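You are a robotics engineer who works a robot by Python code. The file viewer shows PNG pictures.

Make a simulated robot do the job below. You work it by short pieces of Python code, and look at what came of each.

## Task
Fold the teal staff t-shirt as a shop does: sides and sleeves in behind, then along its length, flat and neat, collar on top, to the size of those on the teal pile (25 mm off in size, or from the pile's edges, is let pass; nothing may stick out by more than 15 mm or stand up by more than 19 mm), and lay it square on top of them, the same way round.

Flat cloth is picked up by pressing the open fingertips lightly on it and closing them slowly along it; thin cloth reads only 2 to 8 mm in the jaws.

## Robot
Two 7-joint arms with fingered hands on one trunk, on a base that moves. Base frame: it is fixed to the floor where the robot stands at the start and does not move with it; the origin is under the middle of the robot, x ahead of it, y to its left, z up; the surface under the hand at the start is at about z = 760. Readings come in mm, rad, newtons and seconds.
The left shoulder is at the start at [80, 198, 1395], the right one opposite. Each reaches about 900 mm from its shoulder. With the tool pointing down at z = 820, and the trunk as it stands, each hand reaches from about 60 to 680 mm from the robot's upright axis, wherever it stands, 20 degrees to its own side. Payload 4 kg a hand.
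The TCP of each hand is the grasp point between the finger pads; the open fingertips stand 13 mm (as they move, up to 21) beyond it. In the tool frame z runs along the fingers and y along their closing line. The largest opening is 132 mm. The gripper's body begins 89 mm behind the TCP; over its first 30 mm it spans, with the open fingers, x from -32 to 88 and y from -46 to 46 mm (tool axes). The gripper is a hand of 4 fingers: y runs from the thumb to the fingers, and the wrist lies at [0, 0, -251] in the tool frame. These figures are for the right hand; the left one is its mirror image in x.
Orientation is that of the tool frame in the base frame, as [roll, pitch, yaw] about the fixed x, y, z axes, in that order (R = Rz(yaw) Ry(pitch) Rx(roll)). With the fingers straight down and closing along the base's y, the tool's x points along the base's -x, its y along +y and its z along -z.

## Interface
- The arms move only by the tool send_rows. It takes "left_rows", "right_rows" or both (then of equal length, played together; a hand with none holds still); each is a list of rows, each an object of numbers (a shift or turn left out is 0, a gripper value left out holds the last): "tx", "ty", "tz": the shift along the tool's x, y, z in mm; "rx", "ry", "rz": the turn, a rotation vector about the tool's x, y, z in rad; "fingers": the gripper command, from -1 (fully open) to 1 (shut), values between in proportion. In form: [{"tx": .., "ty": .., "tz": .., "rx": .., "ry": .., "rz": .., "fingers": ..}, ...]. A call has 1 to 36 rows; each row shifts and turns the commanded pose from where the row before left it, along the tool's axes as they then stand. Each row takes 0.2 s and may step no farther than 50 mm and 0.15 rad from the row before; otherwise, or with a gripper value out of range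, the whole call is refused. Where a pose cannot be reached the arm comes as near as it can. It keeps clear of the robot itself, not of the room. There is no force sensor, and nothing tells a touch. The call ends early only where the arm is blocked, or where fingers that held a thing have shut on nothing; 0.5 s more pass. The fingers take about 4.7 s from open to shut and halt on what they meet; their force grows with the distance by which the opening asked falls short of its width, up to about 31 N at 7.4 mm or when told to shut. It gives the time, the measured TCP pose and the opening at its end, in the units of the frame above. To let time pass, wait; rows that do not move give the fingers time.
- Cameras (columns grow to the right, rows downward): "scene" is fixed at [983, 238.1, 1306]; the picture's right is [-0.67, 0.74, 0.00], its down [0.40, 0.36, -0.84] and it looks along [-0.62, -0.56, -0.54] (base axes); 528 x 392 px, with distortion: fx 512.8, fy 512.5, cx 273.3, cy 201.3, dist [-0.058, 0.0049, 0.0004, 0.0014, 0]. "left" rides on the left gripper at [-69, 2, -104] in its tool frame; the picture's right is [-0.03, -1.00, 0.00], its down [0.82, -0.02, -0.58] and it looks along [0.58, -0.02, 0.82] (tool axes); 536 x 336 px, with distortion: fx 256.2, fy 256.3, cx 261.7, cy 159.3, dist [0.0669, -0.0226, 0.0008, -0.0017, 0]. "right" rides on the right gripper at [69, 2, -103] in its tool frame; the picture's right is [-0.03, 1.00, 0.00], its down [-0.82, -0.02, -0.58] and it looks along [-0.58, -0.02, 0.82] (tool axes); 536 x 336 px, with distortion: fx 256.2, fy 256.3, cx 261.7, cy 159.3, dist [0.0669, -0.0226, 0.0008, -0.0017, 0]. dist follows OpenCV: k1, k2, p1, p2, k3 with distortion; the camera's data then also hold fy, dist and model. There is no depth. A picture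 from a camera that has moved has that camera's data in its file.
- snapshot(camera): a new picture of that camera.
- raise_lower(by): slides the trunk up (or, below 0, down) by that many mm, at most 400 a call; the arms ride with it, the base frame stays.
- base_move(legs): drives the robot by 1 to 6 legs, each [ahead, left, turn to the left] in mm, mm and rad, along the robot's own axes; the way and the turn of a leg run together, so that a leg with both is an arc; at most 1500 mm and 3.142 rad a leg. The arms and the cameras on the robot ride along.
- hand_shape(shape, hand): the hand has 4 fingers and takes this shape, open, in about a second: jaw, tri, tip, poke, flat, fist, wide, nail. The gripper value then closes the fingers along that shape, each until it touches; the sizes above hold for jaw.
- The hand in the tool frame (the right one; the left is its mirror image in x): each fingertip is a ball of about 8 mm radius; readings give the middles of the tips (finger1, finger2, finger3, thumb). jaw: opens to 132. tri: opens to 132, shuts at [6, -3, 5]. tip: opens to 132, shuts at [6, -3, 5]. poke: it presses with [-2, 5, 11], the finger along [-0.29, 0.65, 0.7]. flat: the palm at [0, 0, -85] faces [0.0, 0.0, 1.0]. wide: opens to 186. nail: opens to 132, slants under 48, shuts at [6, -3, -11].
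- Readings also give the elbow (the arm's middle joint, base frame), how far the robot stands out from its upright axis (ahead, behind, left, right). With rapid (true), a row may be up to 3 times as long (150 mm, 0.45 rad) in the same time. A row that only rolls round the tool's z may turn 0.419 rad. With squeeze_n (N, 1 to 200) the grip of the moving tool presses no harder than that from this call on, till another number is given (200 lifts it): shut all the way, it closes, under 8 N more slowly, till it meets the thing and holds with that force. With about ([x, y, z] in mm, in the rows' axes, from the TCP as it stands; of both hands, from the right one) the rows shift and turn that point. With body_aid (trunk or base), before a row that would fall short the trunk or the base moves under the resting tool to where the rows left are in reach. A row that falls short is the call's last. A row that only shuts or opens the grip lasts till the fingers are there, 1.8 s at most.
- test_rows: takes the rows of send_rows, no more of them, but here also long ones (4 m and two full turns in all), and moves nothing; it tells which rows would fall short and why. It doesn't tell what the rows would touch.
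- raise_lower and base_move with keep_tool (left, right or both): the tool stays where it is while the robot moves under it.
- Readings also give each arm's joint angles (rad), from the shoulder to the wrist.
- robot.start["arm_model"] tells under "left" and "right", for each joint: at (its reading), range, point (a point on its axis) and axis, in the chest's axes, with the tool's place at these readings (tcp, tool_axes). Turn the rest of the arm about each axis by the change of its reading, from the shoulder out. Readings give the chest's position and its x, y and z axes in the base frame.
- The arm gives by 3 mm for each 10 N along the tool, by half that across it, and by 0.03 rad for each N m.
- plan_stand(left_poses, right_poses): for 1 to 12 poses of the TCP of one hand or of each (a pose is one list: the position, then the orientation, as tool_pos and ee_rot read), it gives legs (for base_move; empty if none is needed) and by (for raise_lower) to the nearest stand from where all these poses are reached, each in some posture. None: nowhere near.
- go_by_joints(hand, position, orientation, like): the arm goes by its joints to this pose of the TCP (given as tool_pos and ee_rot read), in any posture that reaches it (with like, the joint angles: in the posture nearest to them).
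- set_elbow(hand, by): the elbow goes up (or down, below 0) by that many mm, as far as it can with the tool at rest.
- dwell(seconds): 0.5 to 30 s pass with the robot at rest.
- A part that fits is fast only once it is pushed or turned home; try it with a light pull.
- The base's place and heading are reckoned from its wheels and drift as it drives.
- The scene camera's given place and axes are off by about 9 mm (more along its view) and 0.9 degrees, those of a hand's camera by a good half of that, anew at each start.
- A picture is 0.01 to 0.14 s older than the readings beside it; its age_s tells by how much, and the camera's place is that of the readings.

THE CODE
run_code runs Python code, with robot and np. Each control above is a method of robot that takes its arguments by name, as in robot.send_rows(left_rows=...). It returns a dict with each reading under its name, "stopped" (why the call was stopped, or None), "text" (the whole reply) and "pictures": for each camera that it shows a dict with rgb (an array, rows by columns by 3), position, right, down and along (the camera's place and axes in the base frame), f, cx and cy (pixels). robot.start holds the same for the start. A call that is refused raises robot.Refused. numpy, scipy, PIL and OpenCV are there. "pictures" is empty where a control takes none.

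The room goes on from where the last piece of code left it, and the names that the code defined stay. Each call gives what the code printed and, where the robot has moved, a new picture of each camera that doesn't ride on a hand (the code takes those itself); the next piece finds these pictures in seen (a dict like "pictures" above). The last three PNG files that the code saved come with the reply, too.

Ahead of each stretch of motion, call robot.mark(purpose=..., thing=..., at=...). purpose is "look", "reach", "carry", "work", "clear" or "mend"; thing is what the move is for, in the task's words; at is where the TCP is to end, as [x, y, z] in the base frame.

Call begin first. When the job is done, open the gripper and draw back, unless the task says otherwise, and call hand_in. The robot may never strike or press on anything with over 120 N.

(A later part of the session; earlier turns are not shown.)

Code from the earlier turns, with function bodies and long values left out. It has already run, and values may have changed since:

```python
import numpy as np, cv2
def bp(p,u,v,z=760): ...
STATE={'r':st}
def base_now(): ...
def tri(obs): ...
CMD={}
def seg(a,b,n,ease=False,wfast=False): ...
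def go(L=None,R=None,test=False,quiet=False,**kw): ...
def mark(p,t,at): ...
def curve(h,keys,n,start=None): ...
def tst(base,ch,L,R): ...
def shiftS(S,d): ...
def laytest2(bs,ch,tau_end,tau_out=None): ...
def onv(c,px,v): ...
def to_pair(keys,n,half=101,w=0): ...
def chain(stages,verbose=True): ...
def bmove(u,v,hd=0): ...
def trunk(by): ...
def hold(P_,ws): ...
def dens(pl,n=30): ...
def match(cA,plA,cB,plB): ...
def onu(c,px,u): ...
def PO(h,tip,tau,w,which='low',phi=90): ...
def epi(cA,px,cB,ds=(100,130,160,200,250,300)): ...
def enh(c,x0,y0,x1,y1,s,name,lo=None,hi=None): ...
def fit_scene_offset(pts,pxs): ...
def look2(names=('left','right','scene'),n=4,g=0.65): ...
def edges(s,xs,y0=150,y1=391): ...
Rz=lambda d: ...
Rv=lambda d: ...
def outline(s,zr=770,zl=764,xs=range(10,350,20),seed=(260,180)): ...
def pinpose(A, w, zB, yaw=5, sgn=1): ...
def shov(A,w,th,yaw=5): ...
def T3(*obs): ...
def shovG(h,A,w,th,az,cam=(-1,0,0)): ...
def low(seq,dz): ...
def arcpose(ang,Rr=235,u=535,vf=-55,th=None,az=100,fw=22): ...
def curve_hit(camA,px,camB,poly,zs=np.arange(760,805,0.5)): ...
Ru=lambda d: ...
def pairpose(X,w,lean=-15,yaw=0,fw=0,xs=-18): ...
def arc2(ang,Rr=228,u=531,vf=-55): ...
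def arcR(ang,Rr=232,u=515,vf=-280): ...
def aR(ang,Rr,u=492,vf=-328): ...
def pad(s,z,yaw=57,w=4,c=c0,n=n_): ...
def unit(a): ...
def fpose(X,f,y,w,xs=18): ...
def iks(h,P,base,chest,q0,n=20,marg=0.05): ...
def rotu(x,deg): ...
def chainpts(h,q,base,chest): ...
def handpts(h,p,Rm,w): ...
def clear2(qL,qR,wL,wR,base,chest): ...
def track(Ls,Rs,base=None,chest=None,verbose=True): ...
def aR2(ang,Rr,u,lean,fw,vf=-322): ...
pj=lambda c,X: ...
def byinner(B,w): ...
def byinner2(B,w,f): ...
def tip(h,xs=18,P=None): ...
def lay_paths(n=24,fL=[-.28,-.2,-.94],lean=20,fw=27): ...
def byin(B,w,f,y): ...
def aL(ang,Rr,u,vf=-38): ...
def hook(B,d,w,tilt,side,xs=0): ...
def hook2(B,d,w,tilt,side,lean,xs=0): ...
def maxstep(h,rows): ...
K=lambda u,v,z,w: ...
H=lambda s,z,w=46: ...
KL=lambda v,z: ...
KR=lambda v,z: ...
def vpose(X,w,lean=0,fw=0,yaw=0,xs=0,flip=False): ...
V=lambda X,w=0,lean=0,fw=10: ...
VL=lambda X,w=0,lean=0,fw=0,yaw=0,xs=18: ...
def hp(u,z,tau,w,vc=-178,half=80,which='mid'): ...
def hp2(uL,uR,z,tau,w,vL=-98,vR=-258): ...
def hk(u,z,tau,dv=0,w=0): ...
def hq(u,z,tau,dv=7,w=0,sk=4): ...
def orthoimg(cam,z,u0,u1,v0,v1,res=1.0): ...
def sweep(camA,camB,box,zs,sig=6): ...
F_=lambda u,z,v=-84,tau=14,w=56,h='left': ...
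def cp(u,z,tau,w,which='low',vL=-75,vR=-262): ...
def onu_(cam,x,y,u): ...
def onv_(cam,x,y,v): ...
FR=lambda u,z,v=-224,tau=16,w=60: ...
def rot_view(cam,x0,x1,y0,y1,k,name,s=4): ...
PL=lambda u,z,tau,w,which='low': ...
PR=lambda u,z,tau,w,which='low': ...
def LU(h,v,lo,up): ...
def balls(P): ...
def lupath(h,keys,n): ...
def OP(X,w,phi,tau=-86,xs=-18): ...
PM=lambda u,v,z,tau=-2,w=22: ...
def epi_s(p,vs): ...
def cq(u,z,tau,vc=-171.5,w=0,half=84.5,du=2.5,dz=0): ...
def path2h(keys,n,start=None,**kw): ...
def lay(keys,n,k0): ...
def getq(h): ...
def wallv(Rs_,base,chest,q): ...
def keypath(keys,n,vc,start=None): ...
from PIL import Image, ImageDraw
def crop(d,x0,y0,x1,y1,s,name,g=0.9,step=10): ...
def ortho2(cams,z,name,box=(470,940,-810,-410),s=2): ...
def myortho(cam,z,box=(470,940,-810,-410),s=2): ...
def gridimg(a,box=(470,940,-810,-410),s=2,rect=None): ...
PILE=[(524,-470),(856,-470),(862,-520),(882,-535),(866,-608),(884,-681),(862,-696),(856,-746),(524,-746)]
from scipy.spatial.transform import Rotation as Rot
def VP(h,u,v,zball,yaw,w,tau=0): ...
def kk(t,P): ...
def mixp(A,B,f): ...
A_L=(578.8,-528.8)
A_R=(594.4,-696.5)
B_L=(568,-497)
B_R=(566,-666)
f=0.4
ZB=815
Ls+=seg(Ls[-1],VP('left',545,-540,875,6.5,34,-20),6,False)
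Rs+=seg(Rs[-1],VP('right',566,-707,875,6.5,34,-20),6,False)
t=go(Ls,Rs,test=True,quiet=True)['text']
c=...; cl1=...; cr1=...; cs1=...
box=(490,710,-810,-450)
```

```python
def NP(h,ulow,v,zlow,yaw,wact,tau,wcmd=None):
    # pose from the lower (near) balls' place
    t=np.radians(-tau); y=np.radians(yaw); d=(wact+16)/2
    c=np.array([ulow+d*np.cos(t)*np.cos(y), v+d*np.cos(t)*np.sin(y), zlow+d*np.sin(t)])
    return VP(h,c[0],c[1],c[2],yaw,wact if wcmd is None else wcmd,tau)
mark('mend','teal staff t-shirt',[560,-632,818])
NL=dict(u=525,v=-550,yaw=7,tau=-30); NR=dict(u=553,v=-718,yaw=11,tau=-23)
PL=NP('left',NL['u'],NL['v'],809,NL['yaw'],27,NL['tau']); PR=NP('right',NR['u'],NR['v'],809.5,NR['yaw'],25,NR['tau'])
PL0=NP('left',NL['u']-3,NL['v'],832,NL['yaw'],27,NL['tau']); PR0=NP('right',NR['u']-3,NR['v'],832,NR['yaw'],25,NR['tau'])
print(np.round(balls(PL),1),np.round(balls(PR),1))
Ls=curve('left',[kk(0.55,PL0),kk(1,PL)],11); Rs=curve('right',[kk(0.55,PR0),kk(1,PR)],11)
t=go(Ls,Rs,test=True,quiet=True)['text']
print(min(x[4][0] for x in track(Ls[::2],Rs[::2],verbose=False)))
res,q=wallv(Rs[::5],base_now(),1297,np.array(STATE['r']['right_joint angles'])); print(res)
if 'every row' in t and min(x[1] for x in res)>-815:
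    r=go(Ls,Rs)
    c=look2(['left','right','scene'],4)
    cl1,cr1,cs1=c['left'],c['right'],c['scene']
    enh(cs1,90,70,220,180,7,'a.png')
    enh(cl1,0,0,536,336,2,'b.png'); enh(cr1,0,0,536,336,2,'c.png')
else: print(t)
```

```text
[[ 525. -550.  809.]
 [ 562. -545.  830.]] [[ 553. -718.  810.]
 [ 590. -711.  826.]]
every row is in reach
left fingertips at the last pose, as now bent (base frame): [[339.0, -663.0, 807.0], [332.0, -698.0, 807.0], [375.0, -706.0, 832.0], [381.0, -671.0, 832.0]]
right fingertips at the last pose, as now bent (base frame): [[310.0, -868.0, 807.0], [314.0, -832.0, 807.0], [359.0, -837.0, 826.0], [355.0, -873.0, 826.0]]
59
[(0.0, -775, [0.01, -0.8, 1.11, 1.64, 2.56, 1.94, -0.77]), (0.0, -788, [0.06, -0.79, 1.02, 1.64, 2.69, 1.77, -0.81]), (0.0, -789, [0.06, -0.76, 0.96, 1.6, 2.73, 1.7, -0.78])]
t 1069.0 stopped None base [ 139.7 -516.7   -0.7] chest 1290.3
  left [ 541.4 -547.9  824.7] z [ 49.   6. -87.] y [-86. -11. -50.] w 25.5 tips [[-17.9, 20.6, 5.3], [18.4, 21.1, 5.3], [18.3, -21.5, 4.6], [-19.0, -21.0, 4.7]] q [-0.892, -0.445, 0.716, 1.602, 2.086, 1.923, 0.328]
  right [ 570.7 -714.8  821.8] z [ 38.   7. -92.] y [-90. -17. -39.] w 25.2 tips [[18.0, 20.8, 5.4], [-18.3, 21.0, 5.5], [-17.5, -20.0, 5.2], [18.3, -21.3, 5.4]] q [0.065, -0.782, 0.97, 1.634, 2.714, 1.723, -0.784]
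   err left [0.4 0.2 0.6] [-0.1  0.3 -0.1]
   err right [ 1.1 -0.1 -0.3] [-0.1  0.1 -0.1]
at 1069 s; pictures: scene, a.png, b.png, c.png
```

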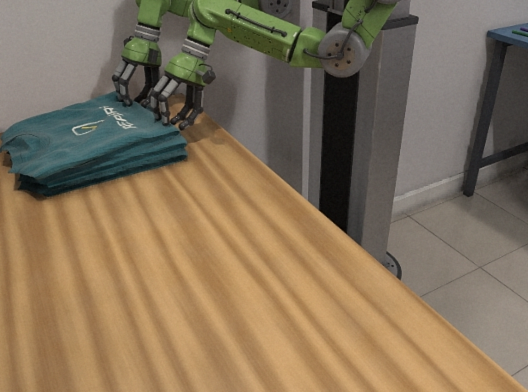

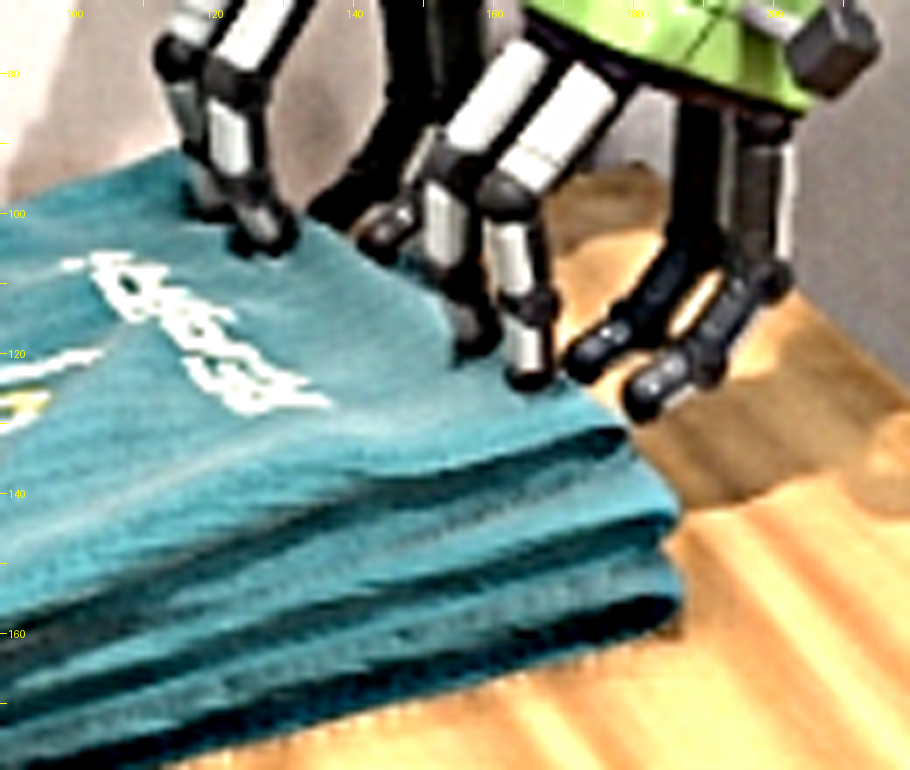

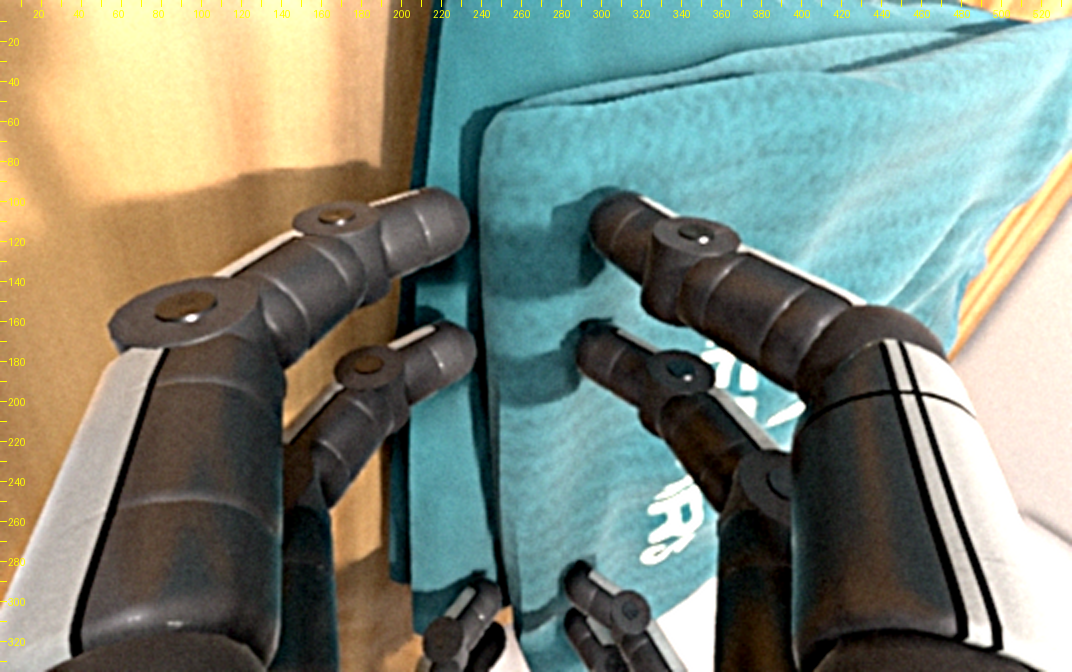

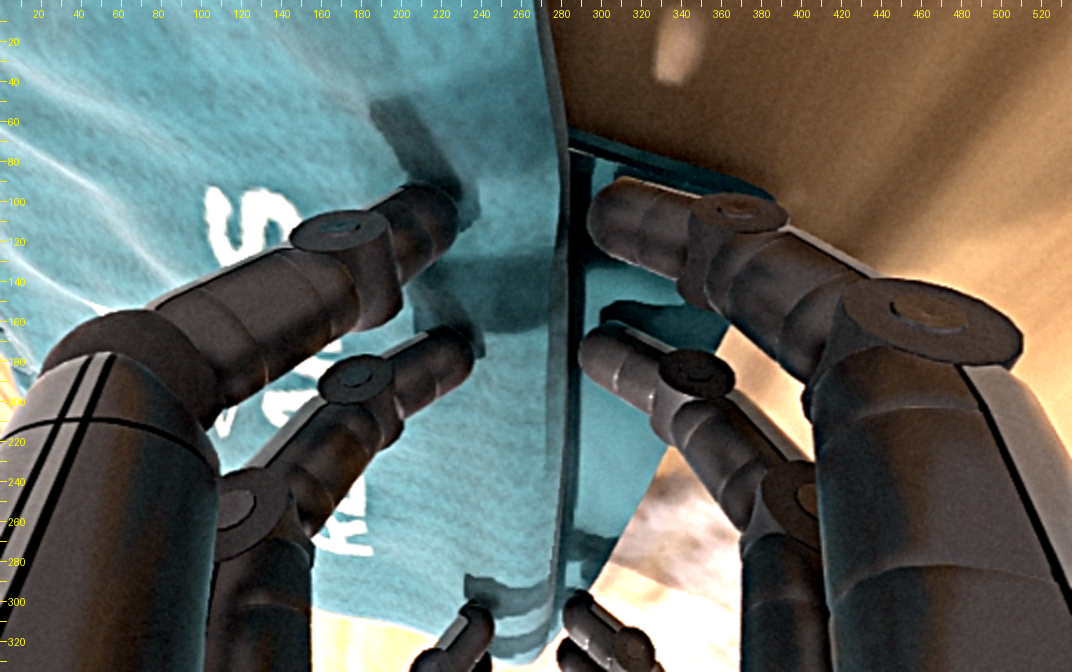

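```python
def closeseq(h,N,w0,z0,z1,ws):
    out=[]
    t=np.radians(-N['tau']); y=np.radians(N['yaw'])
    for wa,wc in ws:
        adv=(w0-wa)*np.cos(t); f=(w0-wa)/(w0-8)
        out.append(NP(h,N['u']+adv*np.cos(y),N['v']+adv*np.sin(y),z0+(z1-z0)*f,N['yaw'],wa,N['tau'],wc))
    return out
ws=[(22,22),(18,18),(14,14),(10,0),(8,0),(8,0),(8,0)]
Ls=closeseq('left',NL,26,809,809.5,ws); Rs=closeseq('right',NR,25,809.5,811,ws)
r=go(Ls,Rs)
c=look2(['left','right','scene'],4)
cl1,cr1,cs1=c['left'],c['right'],c['scene']
enh(cs1,90,70,220,180,7,'a.png')
enh(cl1,0,0,536,336,2,'b.png'); enh(cr1,0,0,536,336,2,'c.png')
```

```text
t 1070.7 stopped None base [ 139.7 -516.7   -0.7] chest 1290.4
  left [ 548.  -546.6  821.5] z [ 49.   6. -87.] y [-86. -11. -50.] w 15.6 tips [[-18.0, 6.4, 0.3], [17.6, 7.1, 1.1], [18.6, -7.9, 0.4], [-19.4, -9.3, 2.2]] q [-0.873, -0.429, 0.705, 1.59, 2.103, 1.899, 0.326]
  right [ 576.8 -713.   820.9] z [ 38.   7. -92.] y [-90. -17. -39.] w 14.6 tips [[17.8, 6.9, 1.3], [-18.0, 7.6, 0.8], [-18.0, -7.8, 2.1], [18.1, -8.3, 2.6]] q [0.056, -0.757, 0.967, 1.611, 2.71, 1.723, -0.775]
   err left [-0.3  0.6  1.7] [-0.1  0.2 -0.1]
   err right [-0.5  0.3  0.6] [-0.1  0.1 -0.1]
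at 1071 s; pictures: scene, a.png, b.png, c.png
```

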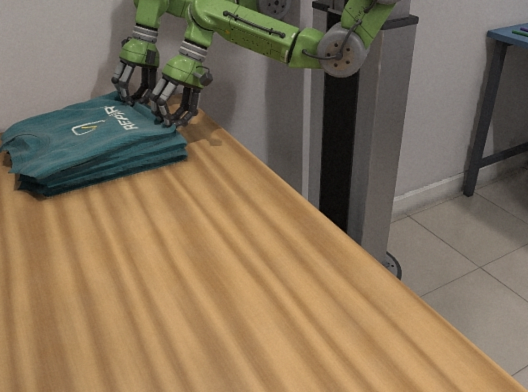

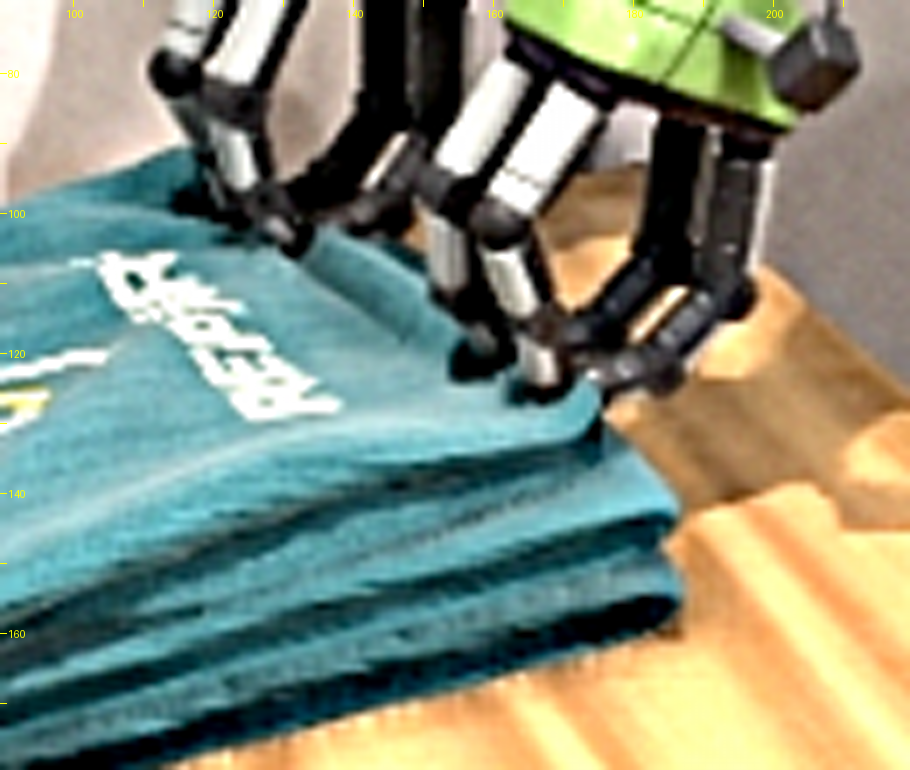

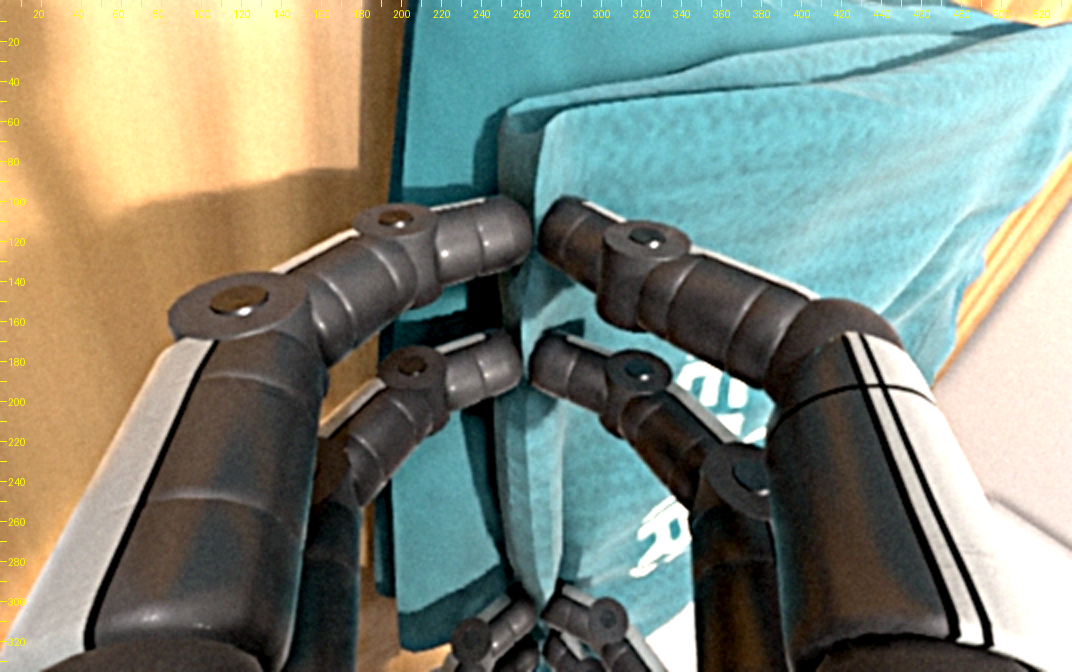

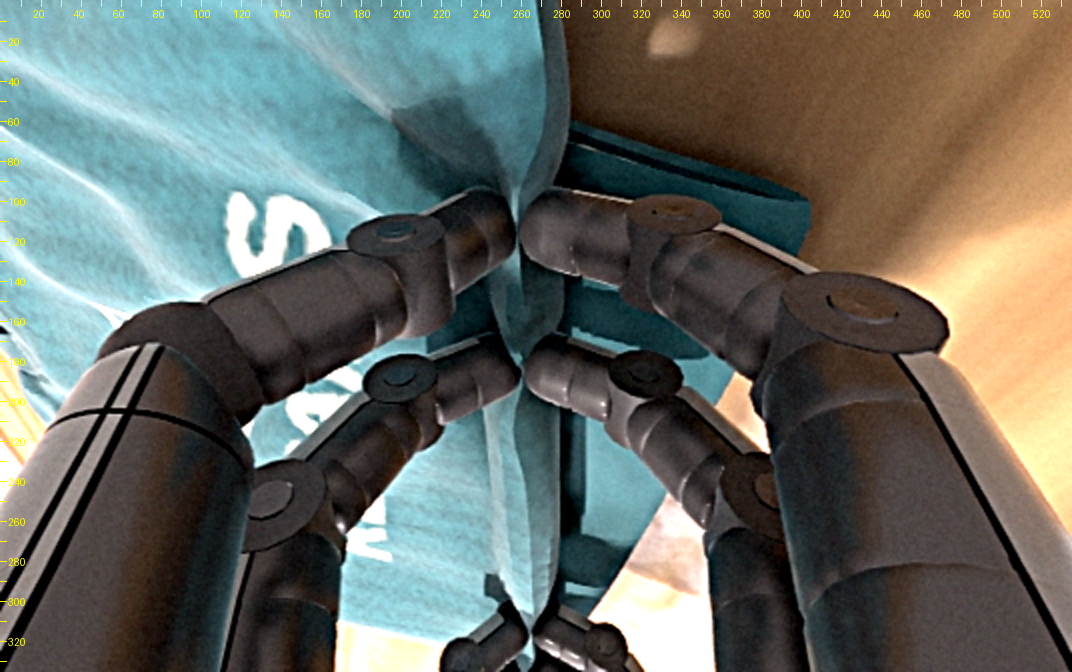

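```python
P0L=CMD['left']; P0R=CMD['right']
def moved(P,d,dyaw=0,w=None,dtau=0):
    R=Rot.from_euler('z',dyaw,degrees=True).as_matrix()@P[1]
    if dtau:
        R=Rot.from_euler('y',dtau,degrees=True).as_matrix()@R
    return (P[0]+np.array(d,float),R,P[2] if w is None else w)
print(moved(P0L,[0,0,0],0,dtau=-10)[1][:,2])
Ls=seg(P0L,moved(P0L,[-3,0,30]),7,True); Rs=seg(P0R,moved(P0R,[-6,-1,30]),7,True)
r=go(Ls,Rs)
c=look2(['left','right','scene'],4)
cl1,cr1,cs1=c['left'],c['right'],c['scene']
enh(cs1,0,60,210,210,5,'a.png')
enh(cl1,0,0,536,336,2,'b.png'); enh(cr1,0,0,536,336,2,'c.png')
```

```text
[ 0.6  0.1 -0.8]
t 1072.5 stopped None base [ 139.7 -516.7   -0.7] chest 1290.3
  left [ 546.  -545.9  850.5] z [ 49.   6. -87.] y [-86. -10. -50.] w 14.3 tips [[-18.0, 6.4, 0.3], [17.5, 8.4, 1.8], [17.6, -6.8, 1.9], [-19.4, -9.3, 2.2]] q [-0.878, -0.456, 0.778, 1.621, 2.046, 2.005, 0.243]
  right [ 572.  -714.1  850.2] z [ 38.   7. -92.] y [-90. -18. -39.] w 14.3 tips [[17.8, 6.9, 1.3], [-18.0, 7.6, 0.8], [-18.0, -7.8, 2.1], [18.1, -8.3, 2.6]] q [0.061, -0.799, 1.033, 1.663, 2.665, 1.826, -0.82]
   err left [0.7 1.2 0.7] [-0.1  0.3 -0.2]
   err right [ 0.7  0.2 -0.1] [-0.1  0.1 -0. ]
at 1075 s; pictures: scene, a.png, b.png, c.png
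```

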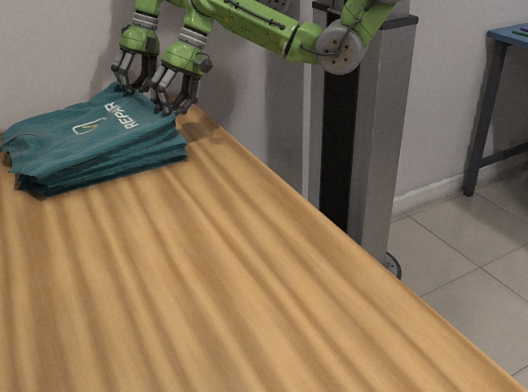

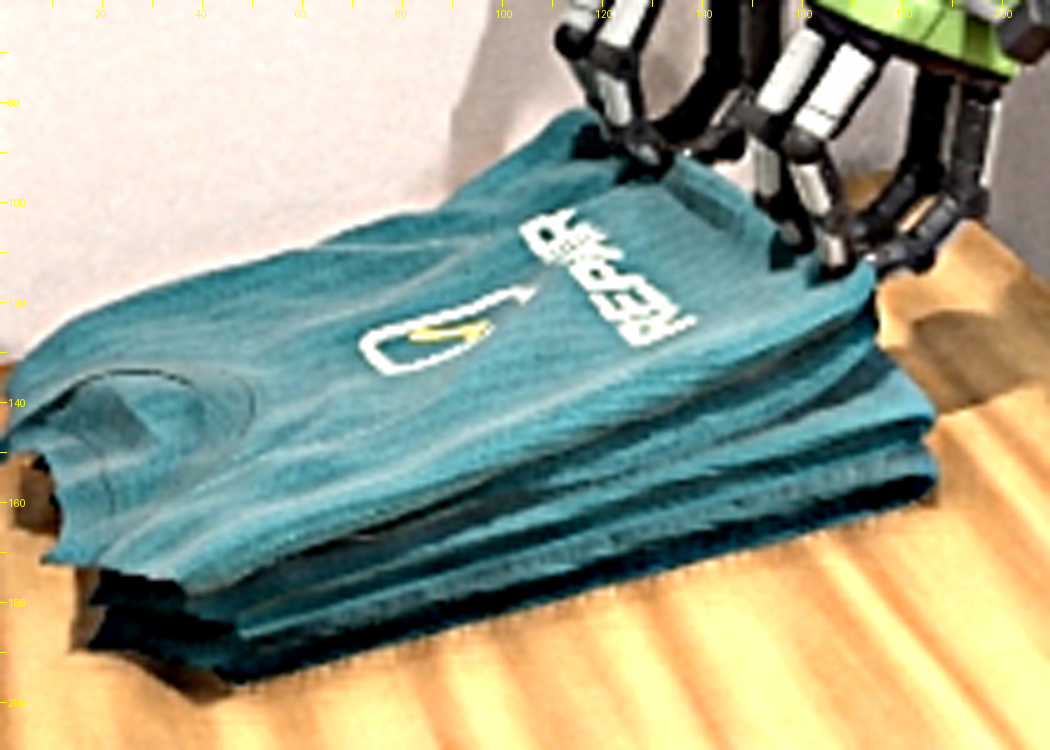

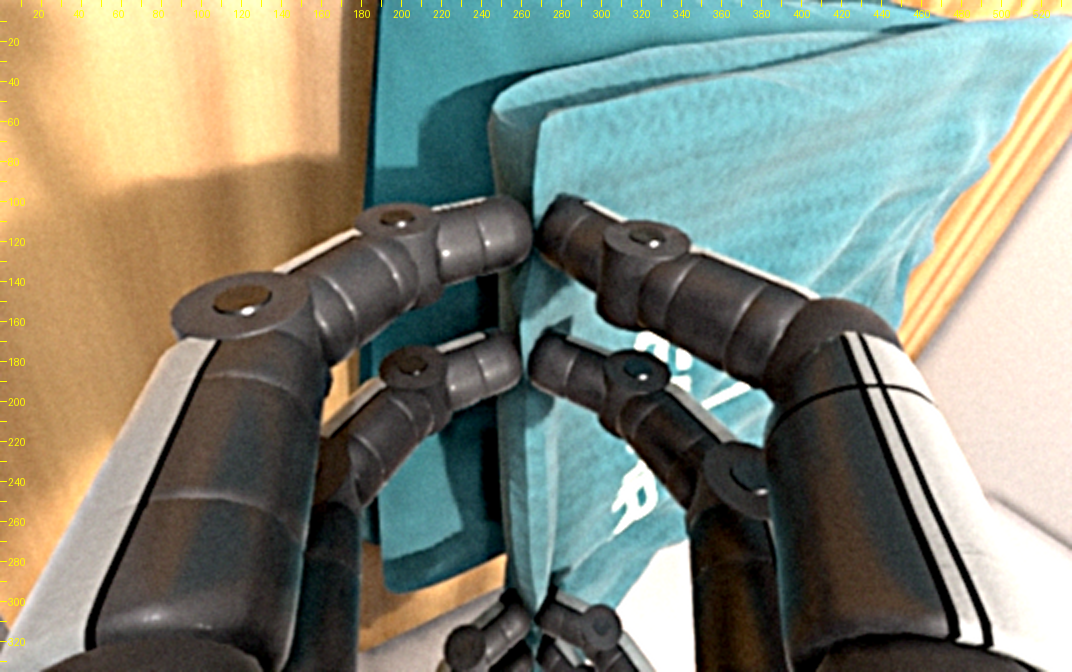

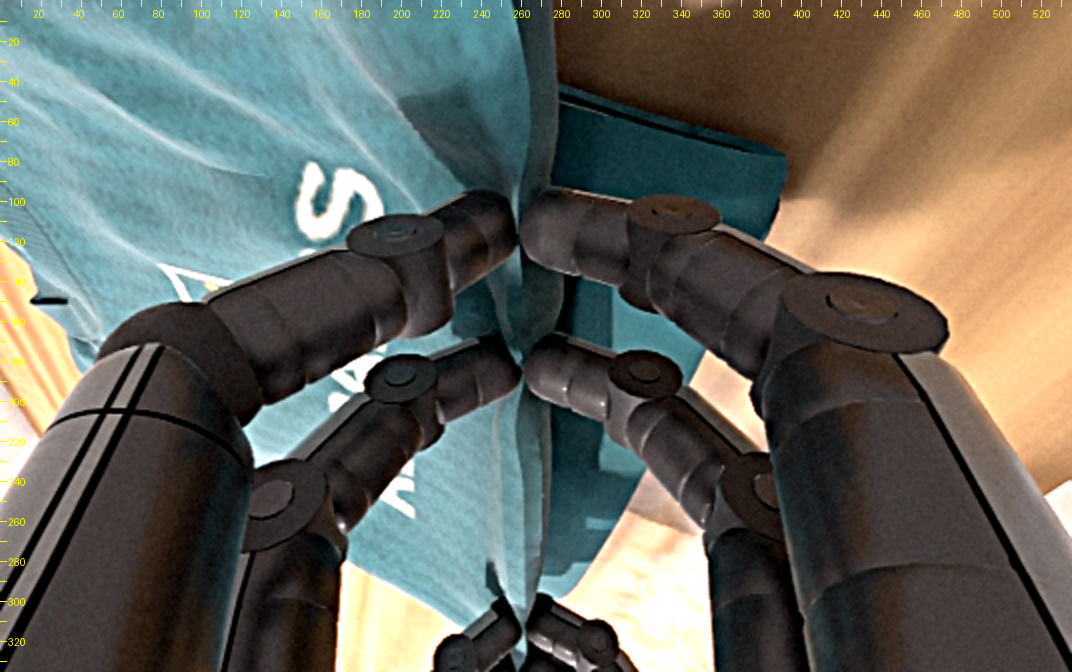

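```python
P1L=CMD['left']; P1R=CMD['right']
print(P1L[0],P1R[0])
kL=[kk(0.4,moved(P1L,[1,10,20],-2)),kk(1,moved(P1L,[-3,43,24],-7))]
kR=[kk(0.4,moved(P1R,[-7,9,20],-3)),kk(1,moved(P1R,[-28,41,24],-11))]
Ls=curve('left',kL,14); Rs=curve('right',kR,14)
t=go(Ls,Rs,test=True,quiet=True)['text']
print(min(x[4][0] for x in track(Ls[::2],Rs[::2],verbose=False)))
if 'every row' in t:
    r=go(Ls,Rs)
    c=look2(['left','right','scene'],4)
    cl1,cr1,cs1=c['left'],c['right'],c['scene']
    enh(cs1,0,60,210,210,5,'a.png')
    enh(cl1,0,0,536,336,2,'b.png'); enh(cr1,0,0,536,336,2,'c.png')
else: print(t)
```

```text
[ 545.3 -547.1  849.8] [ 571.3 -714.3  850.3]
every row is in reach
left fingertips at the last pose, as now bent (base frame): [[369.0, -624.0, 870.0], [358.0, -658.0, 868.0], [370.0, -662.0, 876.0], [383.0, -627.0, 877.0]]
right fingertips at the last pose, as now bent (base frame): [[309.0, -820.0, 870.0], [319.0, -786.0, 870.0], [333.0, -790.0, 875.0], [322.0, -824.0, 875.0]]
61
t 1082.6 stopped None base [ 139.7 -516.7   -0.7] chest 1290.3
  left [ 543.2 -503.4  874.1] z [ 50.  -0. -87.] y [-87.   0. -50.] w 14.3 tips [[-18.0, 6.4, 0.3], [17.5, 8.4, 1.8], [17.6, -6.8, 1.9], [-19.4, -9.3, 2.2]] q [-0.754, -0.611, 0.824, 1.792, 2.147, 1.963, 0.033]
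  right [ 544.5 -673.7  873.6] z [ 39.   0. -92.] y [-92.   0. -39.] w 14.3 tips [[17.8, 6.9, 1.3], [-18.0, 7.6, 0.8], [-18.0, -7.8, 2.1], [18.1, -8.3, 2.6]] q [-0.188, -0.887, 1.042, 1.801, 2.461, 1.897, -0.436]
   err left [0.8 0.8 0.3] [ 0.   0.1 -0. ]
   err right [ 1.2 -0.4 -0.7] [ 0.1 -0.  -0.2]
at 1085 s; pictures: scene, a.png, b.png, c.png
```

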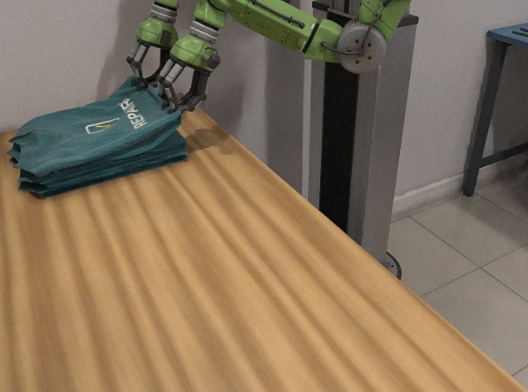

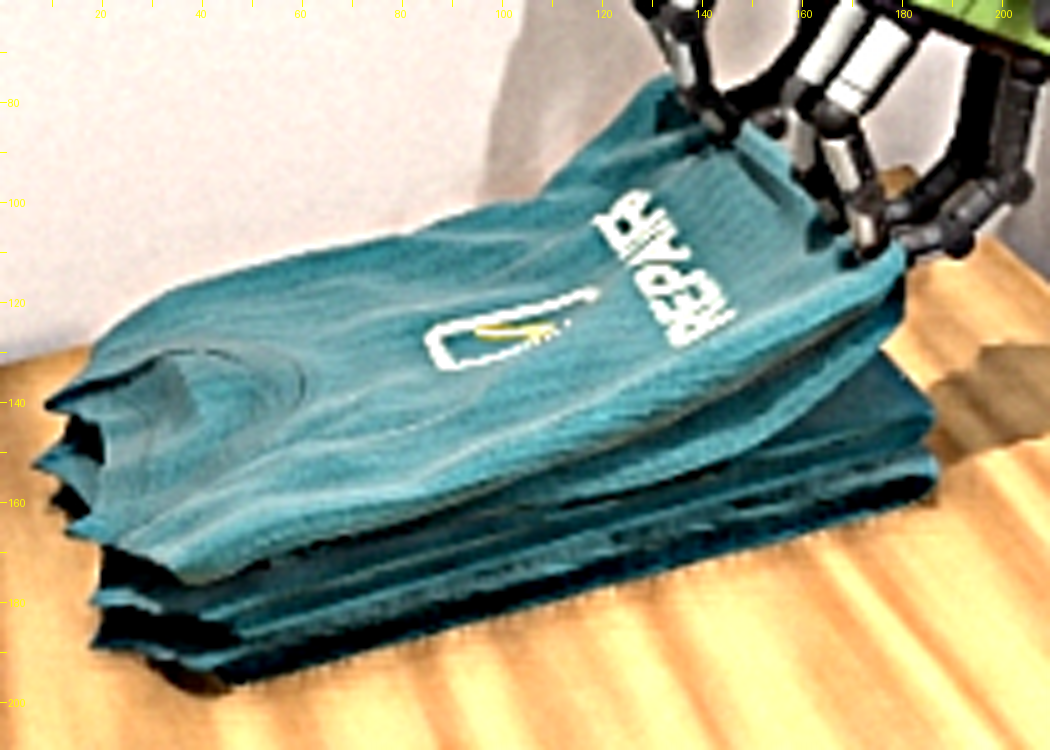

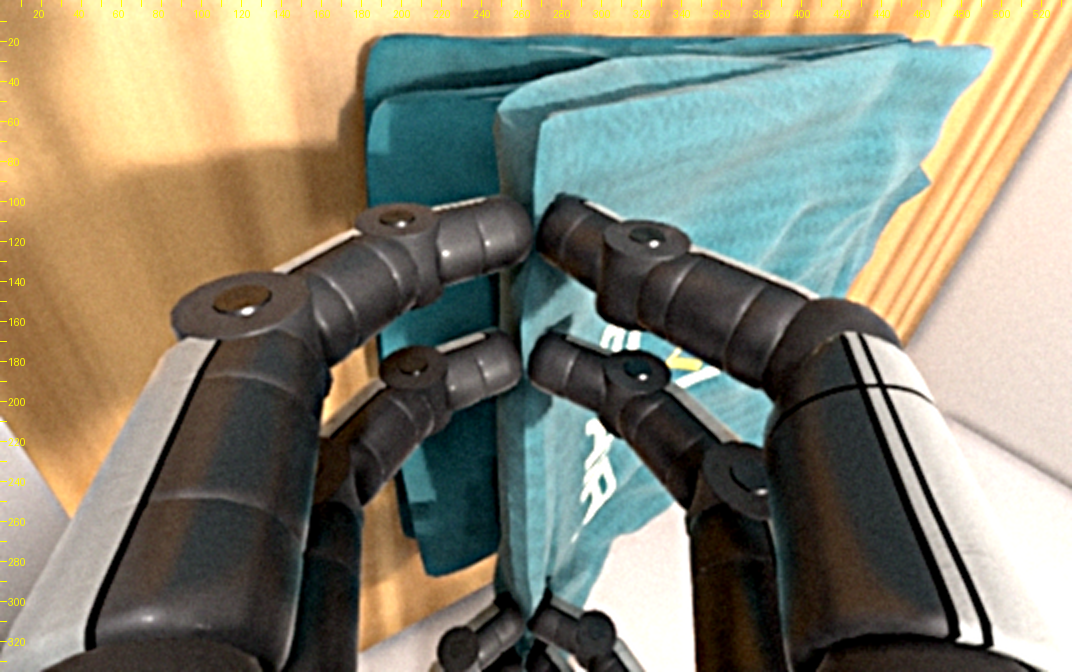

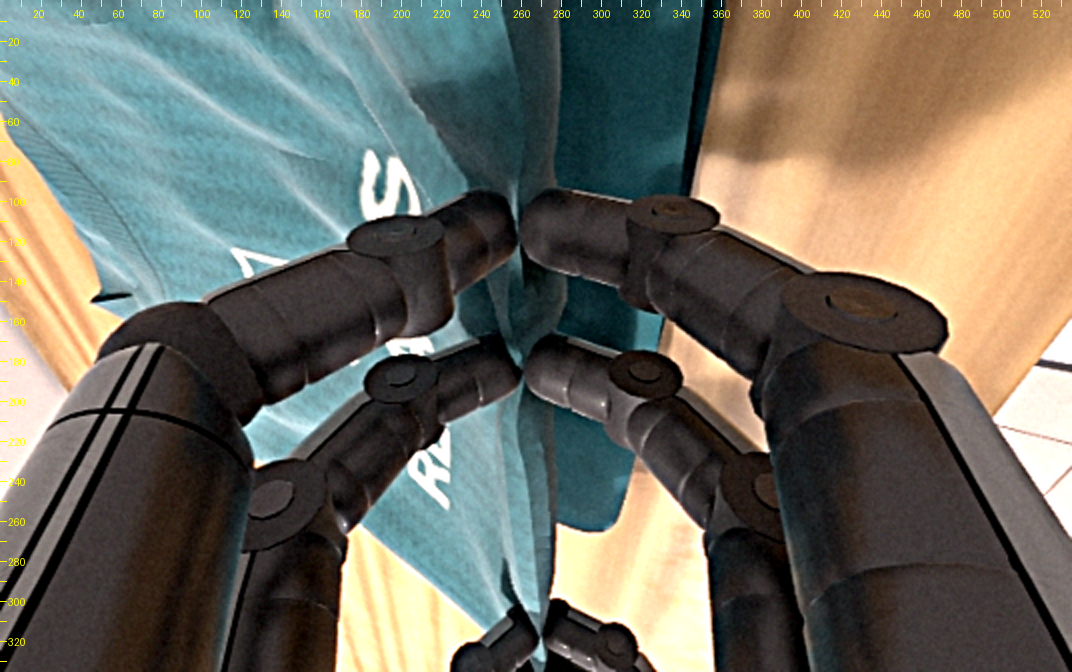

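```python
P2L=CMD['left']; P2R=CMD['right']
kL=[kk(0.5,moved(P2L,[-6,0,-24])),kk(1,moved(P2L,[-10,0,-48]))]
kR=[kk(0.5,moved(P2R,[-6,0,-24])),kk(1,moved(P2R,[-11,0,-48]))]
Ls=curve('left',kL,10); Rs=curve('right',kR,10)
t=go(Ls,Rs,test=True,quiet=True)['text']
if 'every row' in t:
    r=go(Ls,Rs)
    c=look2(['left','right','scene'],4)
    cl1,cr1,cs1=c['left'],c['right'],c['scene']
    enh(cs1,0,60,210,210,5,'a.png')
    enh(cl1,0,0,536,336,2,'b.png'); enh(cr1,0,0,536,336,2,'c.png')
else: print(t)
```

```text
every row is in reach
left fingertips at the last pose, as now bent (base frame): [[359.0, -621.0, 822.0], [348.0, -655.0, 820.0], [361.0, -659.0, 828.0], [373.0, -624.0, 829.0]]
right fingertips at the last pose, as now bent (base frame): [[298.0, -817.0, 822.0], [309.0, -782.0, 822.0], [322.0, -787.0, 827.0], [312.0, -821.0, 827.0]]
t 1091.9 stopped None base [ 139.7 -516.7   -0.7] chest 1290.3
  left [ 532.9 -503.4  826.1] z [ 50.  -0. -87.] y [-87.   0. -50.] w 14.3 tips [[-18.0, 6.4, 0.3], [17.5, 8.4, 1.8], [17.6, -6.8, 1.9], [-19.4, -9.3, 2.2]] q [-0.782, -0.6, 0.698, 1.775, 2.217, 1.799, 0.185]
  right [ 533.1 -673.2  826. ] z [ 39.   0. -92.] y [-92.   0. -39.] w 14.3 tips [[17.8, 6.9, 1.3], [-18.0, 7.6, 0.8], [-18.0, -7.8, 2.1], [18.1, -8.3, 2.6]] q [-0.199, -0.873, 0.906, 1.792, 2.539, 1.717, -0.332]
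   err left [0.6 0.7 0.3] [ 0.  0. -0.]
   err right [ 0.8  0.1 -0.3] [ 0.1 -0.  -0.2]
at 1094 s; pictures: scene, a.png, b.png, c.png
```

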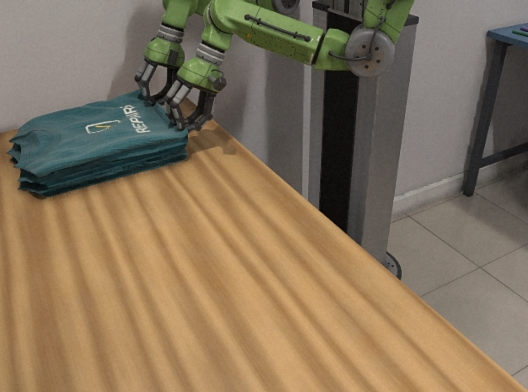

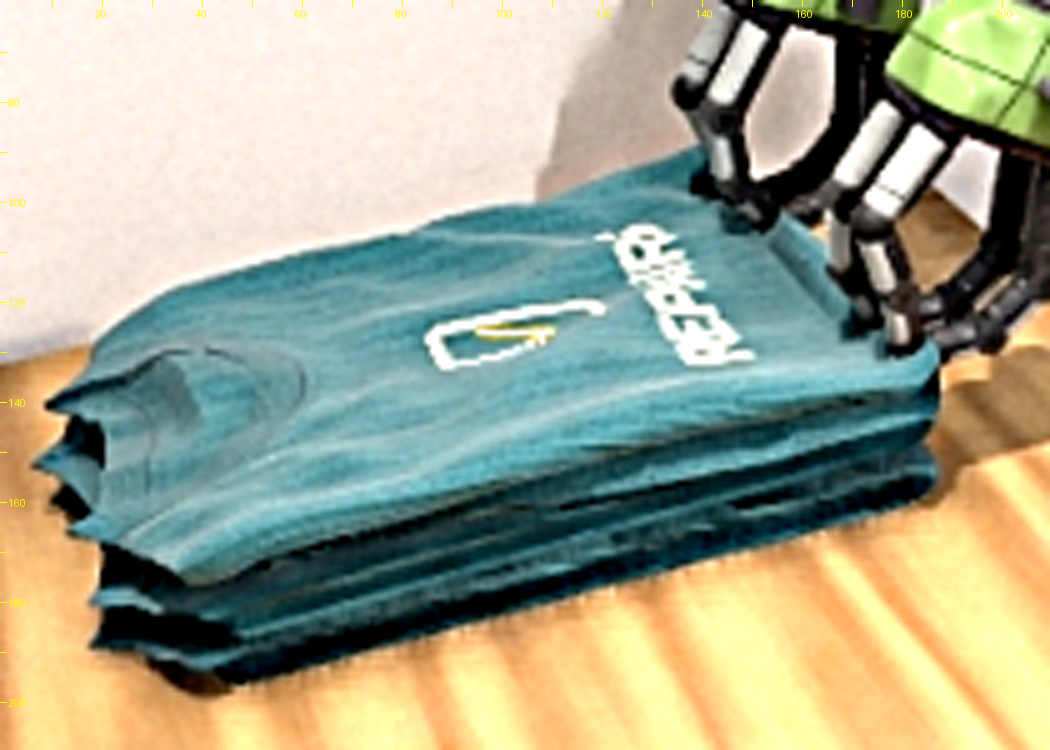

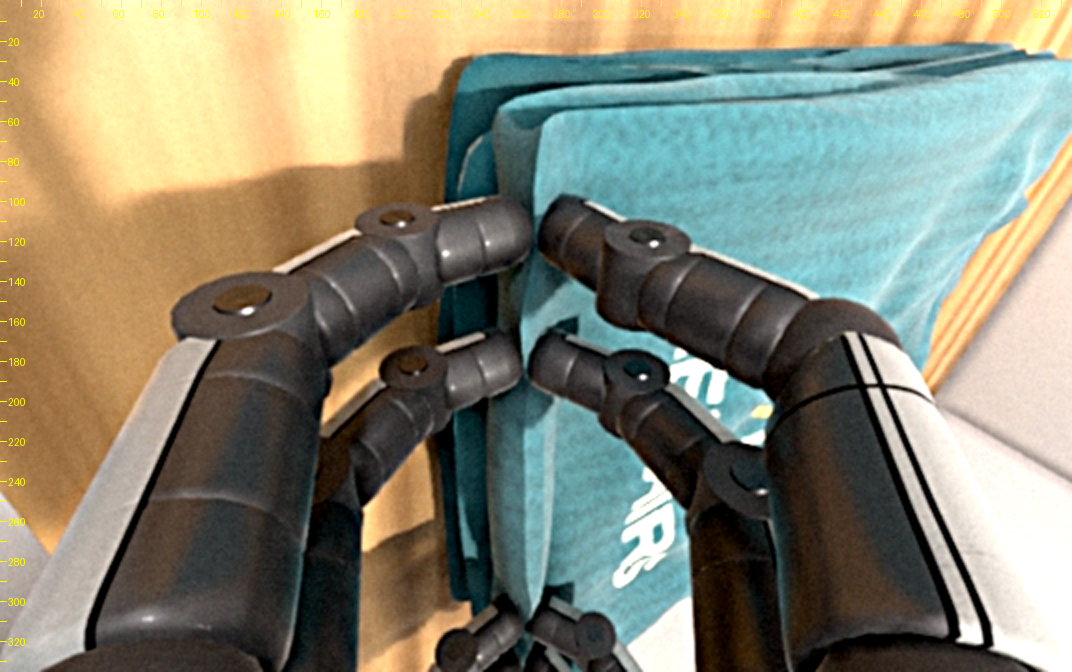

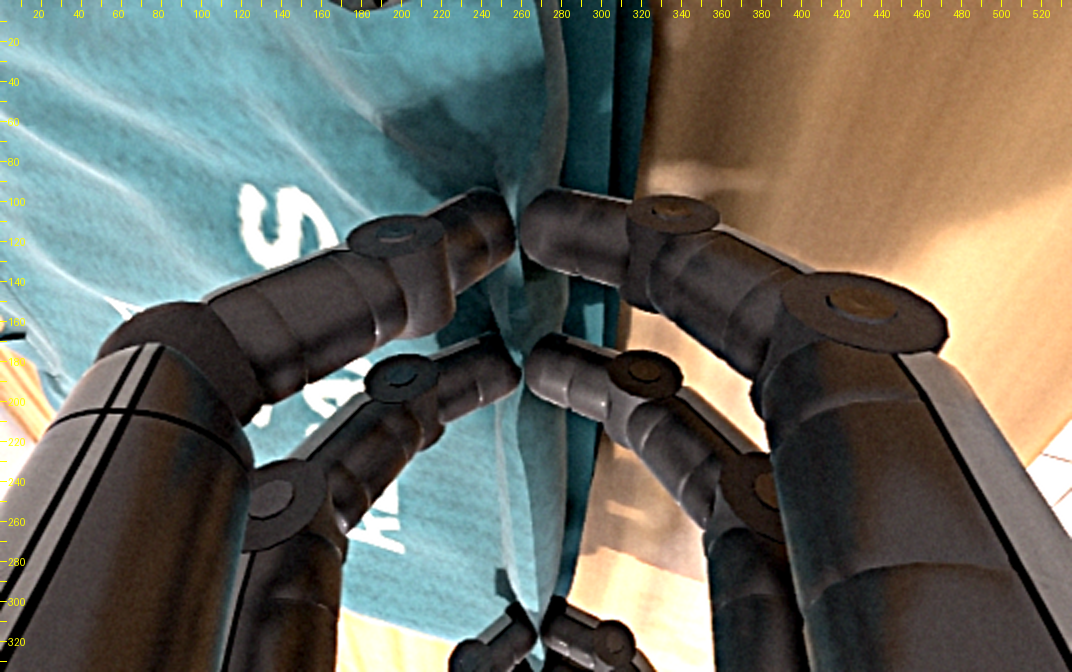

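```python
mark('clear','teal staff t-shirt',[700,-608,1005])
def openseq(P,ws):
    out=[]
    ax=P[1][:,1].copy()
    if ax[0]>0: ax=-ax      # toward the near, lower tips
    for wa,wc,dz in ws:
        out.append((P[0]+ax*wa/2+np.array([0,0,dz]),P[1],wc))
    return out
ws=[(2,14,0),(7,18,0.5),(13,22,1),(19,26,1.5),(24,30,2),(29,30,2)]
Ls=openseq(CMD['left'],ws); Rs=openseq(CMD['right'],ws)
Ls+=seg(Ls[-1],moved(Ls[-1],[-32,0,3]),5,False); Rs+=seg(Rs[-1],moved(Rs[-1],[-32,0,3]),5,False)
EL=VP('left',700,-523,1000,0,120); ER=VP('right',700,-693,1000,0,120)
ML=VP('left',505,-508,880,0,60,-20); MR=VP('right',505,-678,880,0,60,-18)
Ls+=curve('left',[kk(0.35,ML),kk(1,EL)],18,start=Ls[-1]); Rs+=curve('right',[kk(0.35,MR),kk(1,ER)],18,start=Rs[-1])
for P in Ls[::2]: print(np.round(np.array(balls(P))[:,[0,2]]).tolist(),round(P[2]))
t=go(Ls,Rs,test=True,quiet=True)['text']
print(min(x[4][0] for x in track(Ls[::2],Rs[::2],verbose=False)), maxstep('left',Ls))
res,q=wallv(Rs[::4],base_now(),1290,np.array(STATE['r']['right_joint angles'])); print([x[:2] for x in res])
```

```text
[[521.0, 813.0], [547.0, 828.0]] 14
[[513.0, 810.0], [546.0, 829.0]] 22
[[504.0, 806.0], [544.0, 829.0]] 30
[[496.0, 805.0], [536.0, 828.0]] 30
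[[483.0, 807.0], [523.0, 830.0]] 30
[[470.0, 808.0], [510.0, 831.0]] 30
[[467.0, 826.0], [517.0, 851.0]] 40
[[467.0, 844.0], [527.0, 871.0]] 49
[[469.0, 864.0], [539.0, 890.0]] 59
[[475.0, 884.0], [556.0, 909.0]] 69
[[491.0, 906.0], [583.0, 928.0]] 79
[[516.0, 928.0], [619.0, 947.0]] 89
[[548.0, 951.0], [663.0, 965.0]] 99
[[587.0, 975.0], [713.0, 983.0]] 110
[[632.0, 1000.0], [768.0, 1000.0]] 120
every row is in reach
left fingertips at the last pose, as now bent (base frame): [[513.0, -688.0, 1004.0], [501.0, -722.0, 1003.0], [516.0, -727.0, 1003.0], [529.0, -692.0, 1003.0]]
right fingertips at the last pose, as now bent (base frame): [[451.0, -885.0, 1003.0], [462.0, -851.0, 1003.0], [476.0, -855.0, 1002.0], [465.0, -890.0, 1002.0]]
60 (np.float64(27.779817429252315), np.float64(0.02983468806827918))
[(0.0, -794), (0.0, -795), (0.0, -800), (0.0, -800), (0.0, -795), (0.0, -786), (0.0, -776), (0.0, -769)]
at 1094 s; pictures: scene
```

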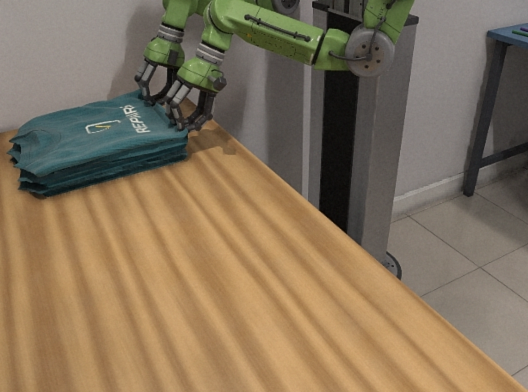

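```python
r=go(Ls,Rs)
c=look2(['left','right','scene'],5)
cl,cr,cs=c['left'],c['right'],c['scene']
enh(cs,0,60,210,210,5,'c.png')
gridimg(myortho(cl,820),rect=PILE).save('a.png'); gridimg(myortho(cr,820),rect=PILE).save('b.png')
```

```text
t 1099.9 stopped None base [ 139.8 -516.7   -0.7] chest 1291.4
  left [ 701.8 -522.8 1004.4] z [  -0.    0. -100.] y [-100.    0.    0.] w 119.0 tips [[-18.2, 67.8, 5.3], [17.7, 67.9, 5.3], [18.0, -68.2, 7.1], [-18.6, -67.9, 4.6]] q [-0.398, 0.328, 1.244, 0.408, 2.059, 2.62, -0.679]
  right [ 701.4 -693.8 1004.8] z [   0.   -0. -100.] y [-100.    0.   -0.] w 119.0 tips [[18.4, 69.0, 4.9], [-18.4, 67.6, 4.7], [-17.6, -67.9, 4.4], [18.0, -67.7, 5.2]] q [-0.054, 0.105, 1.433, 0.494, 1.951, 2.742, -1.138]
   err left [ 1.8  0.2 -0.6] [ 0.1  0.2 -0.2]
   err right [ 1.4 -0.8 -0.2] [-0.2 -0.1 -0.1]
at 1100 s; pictures: scene, c.png, a.png, b.png
```

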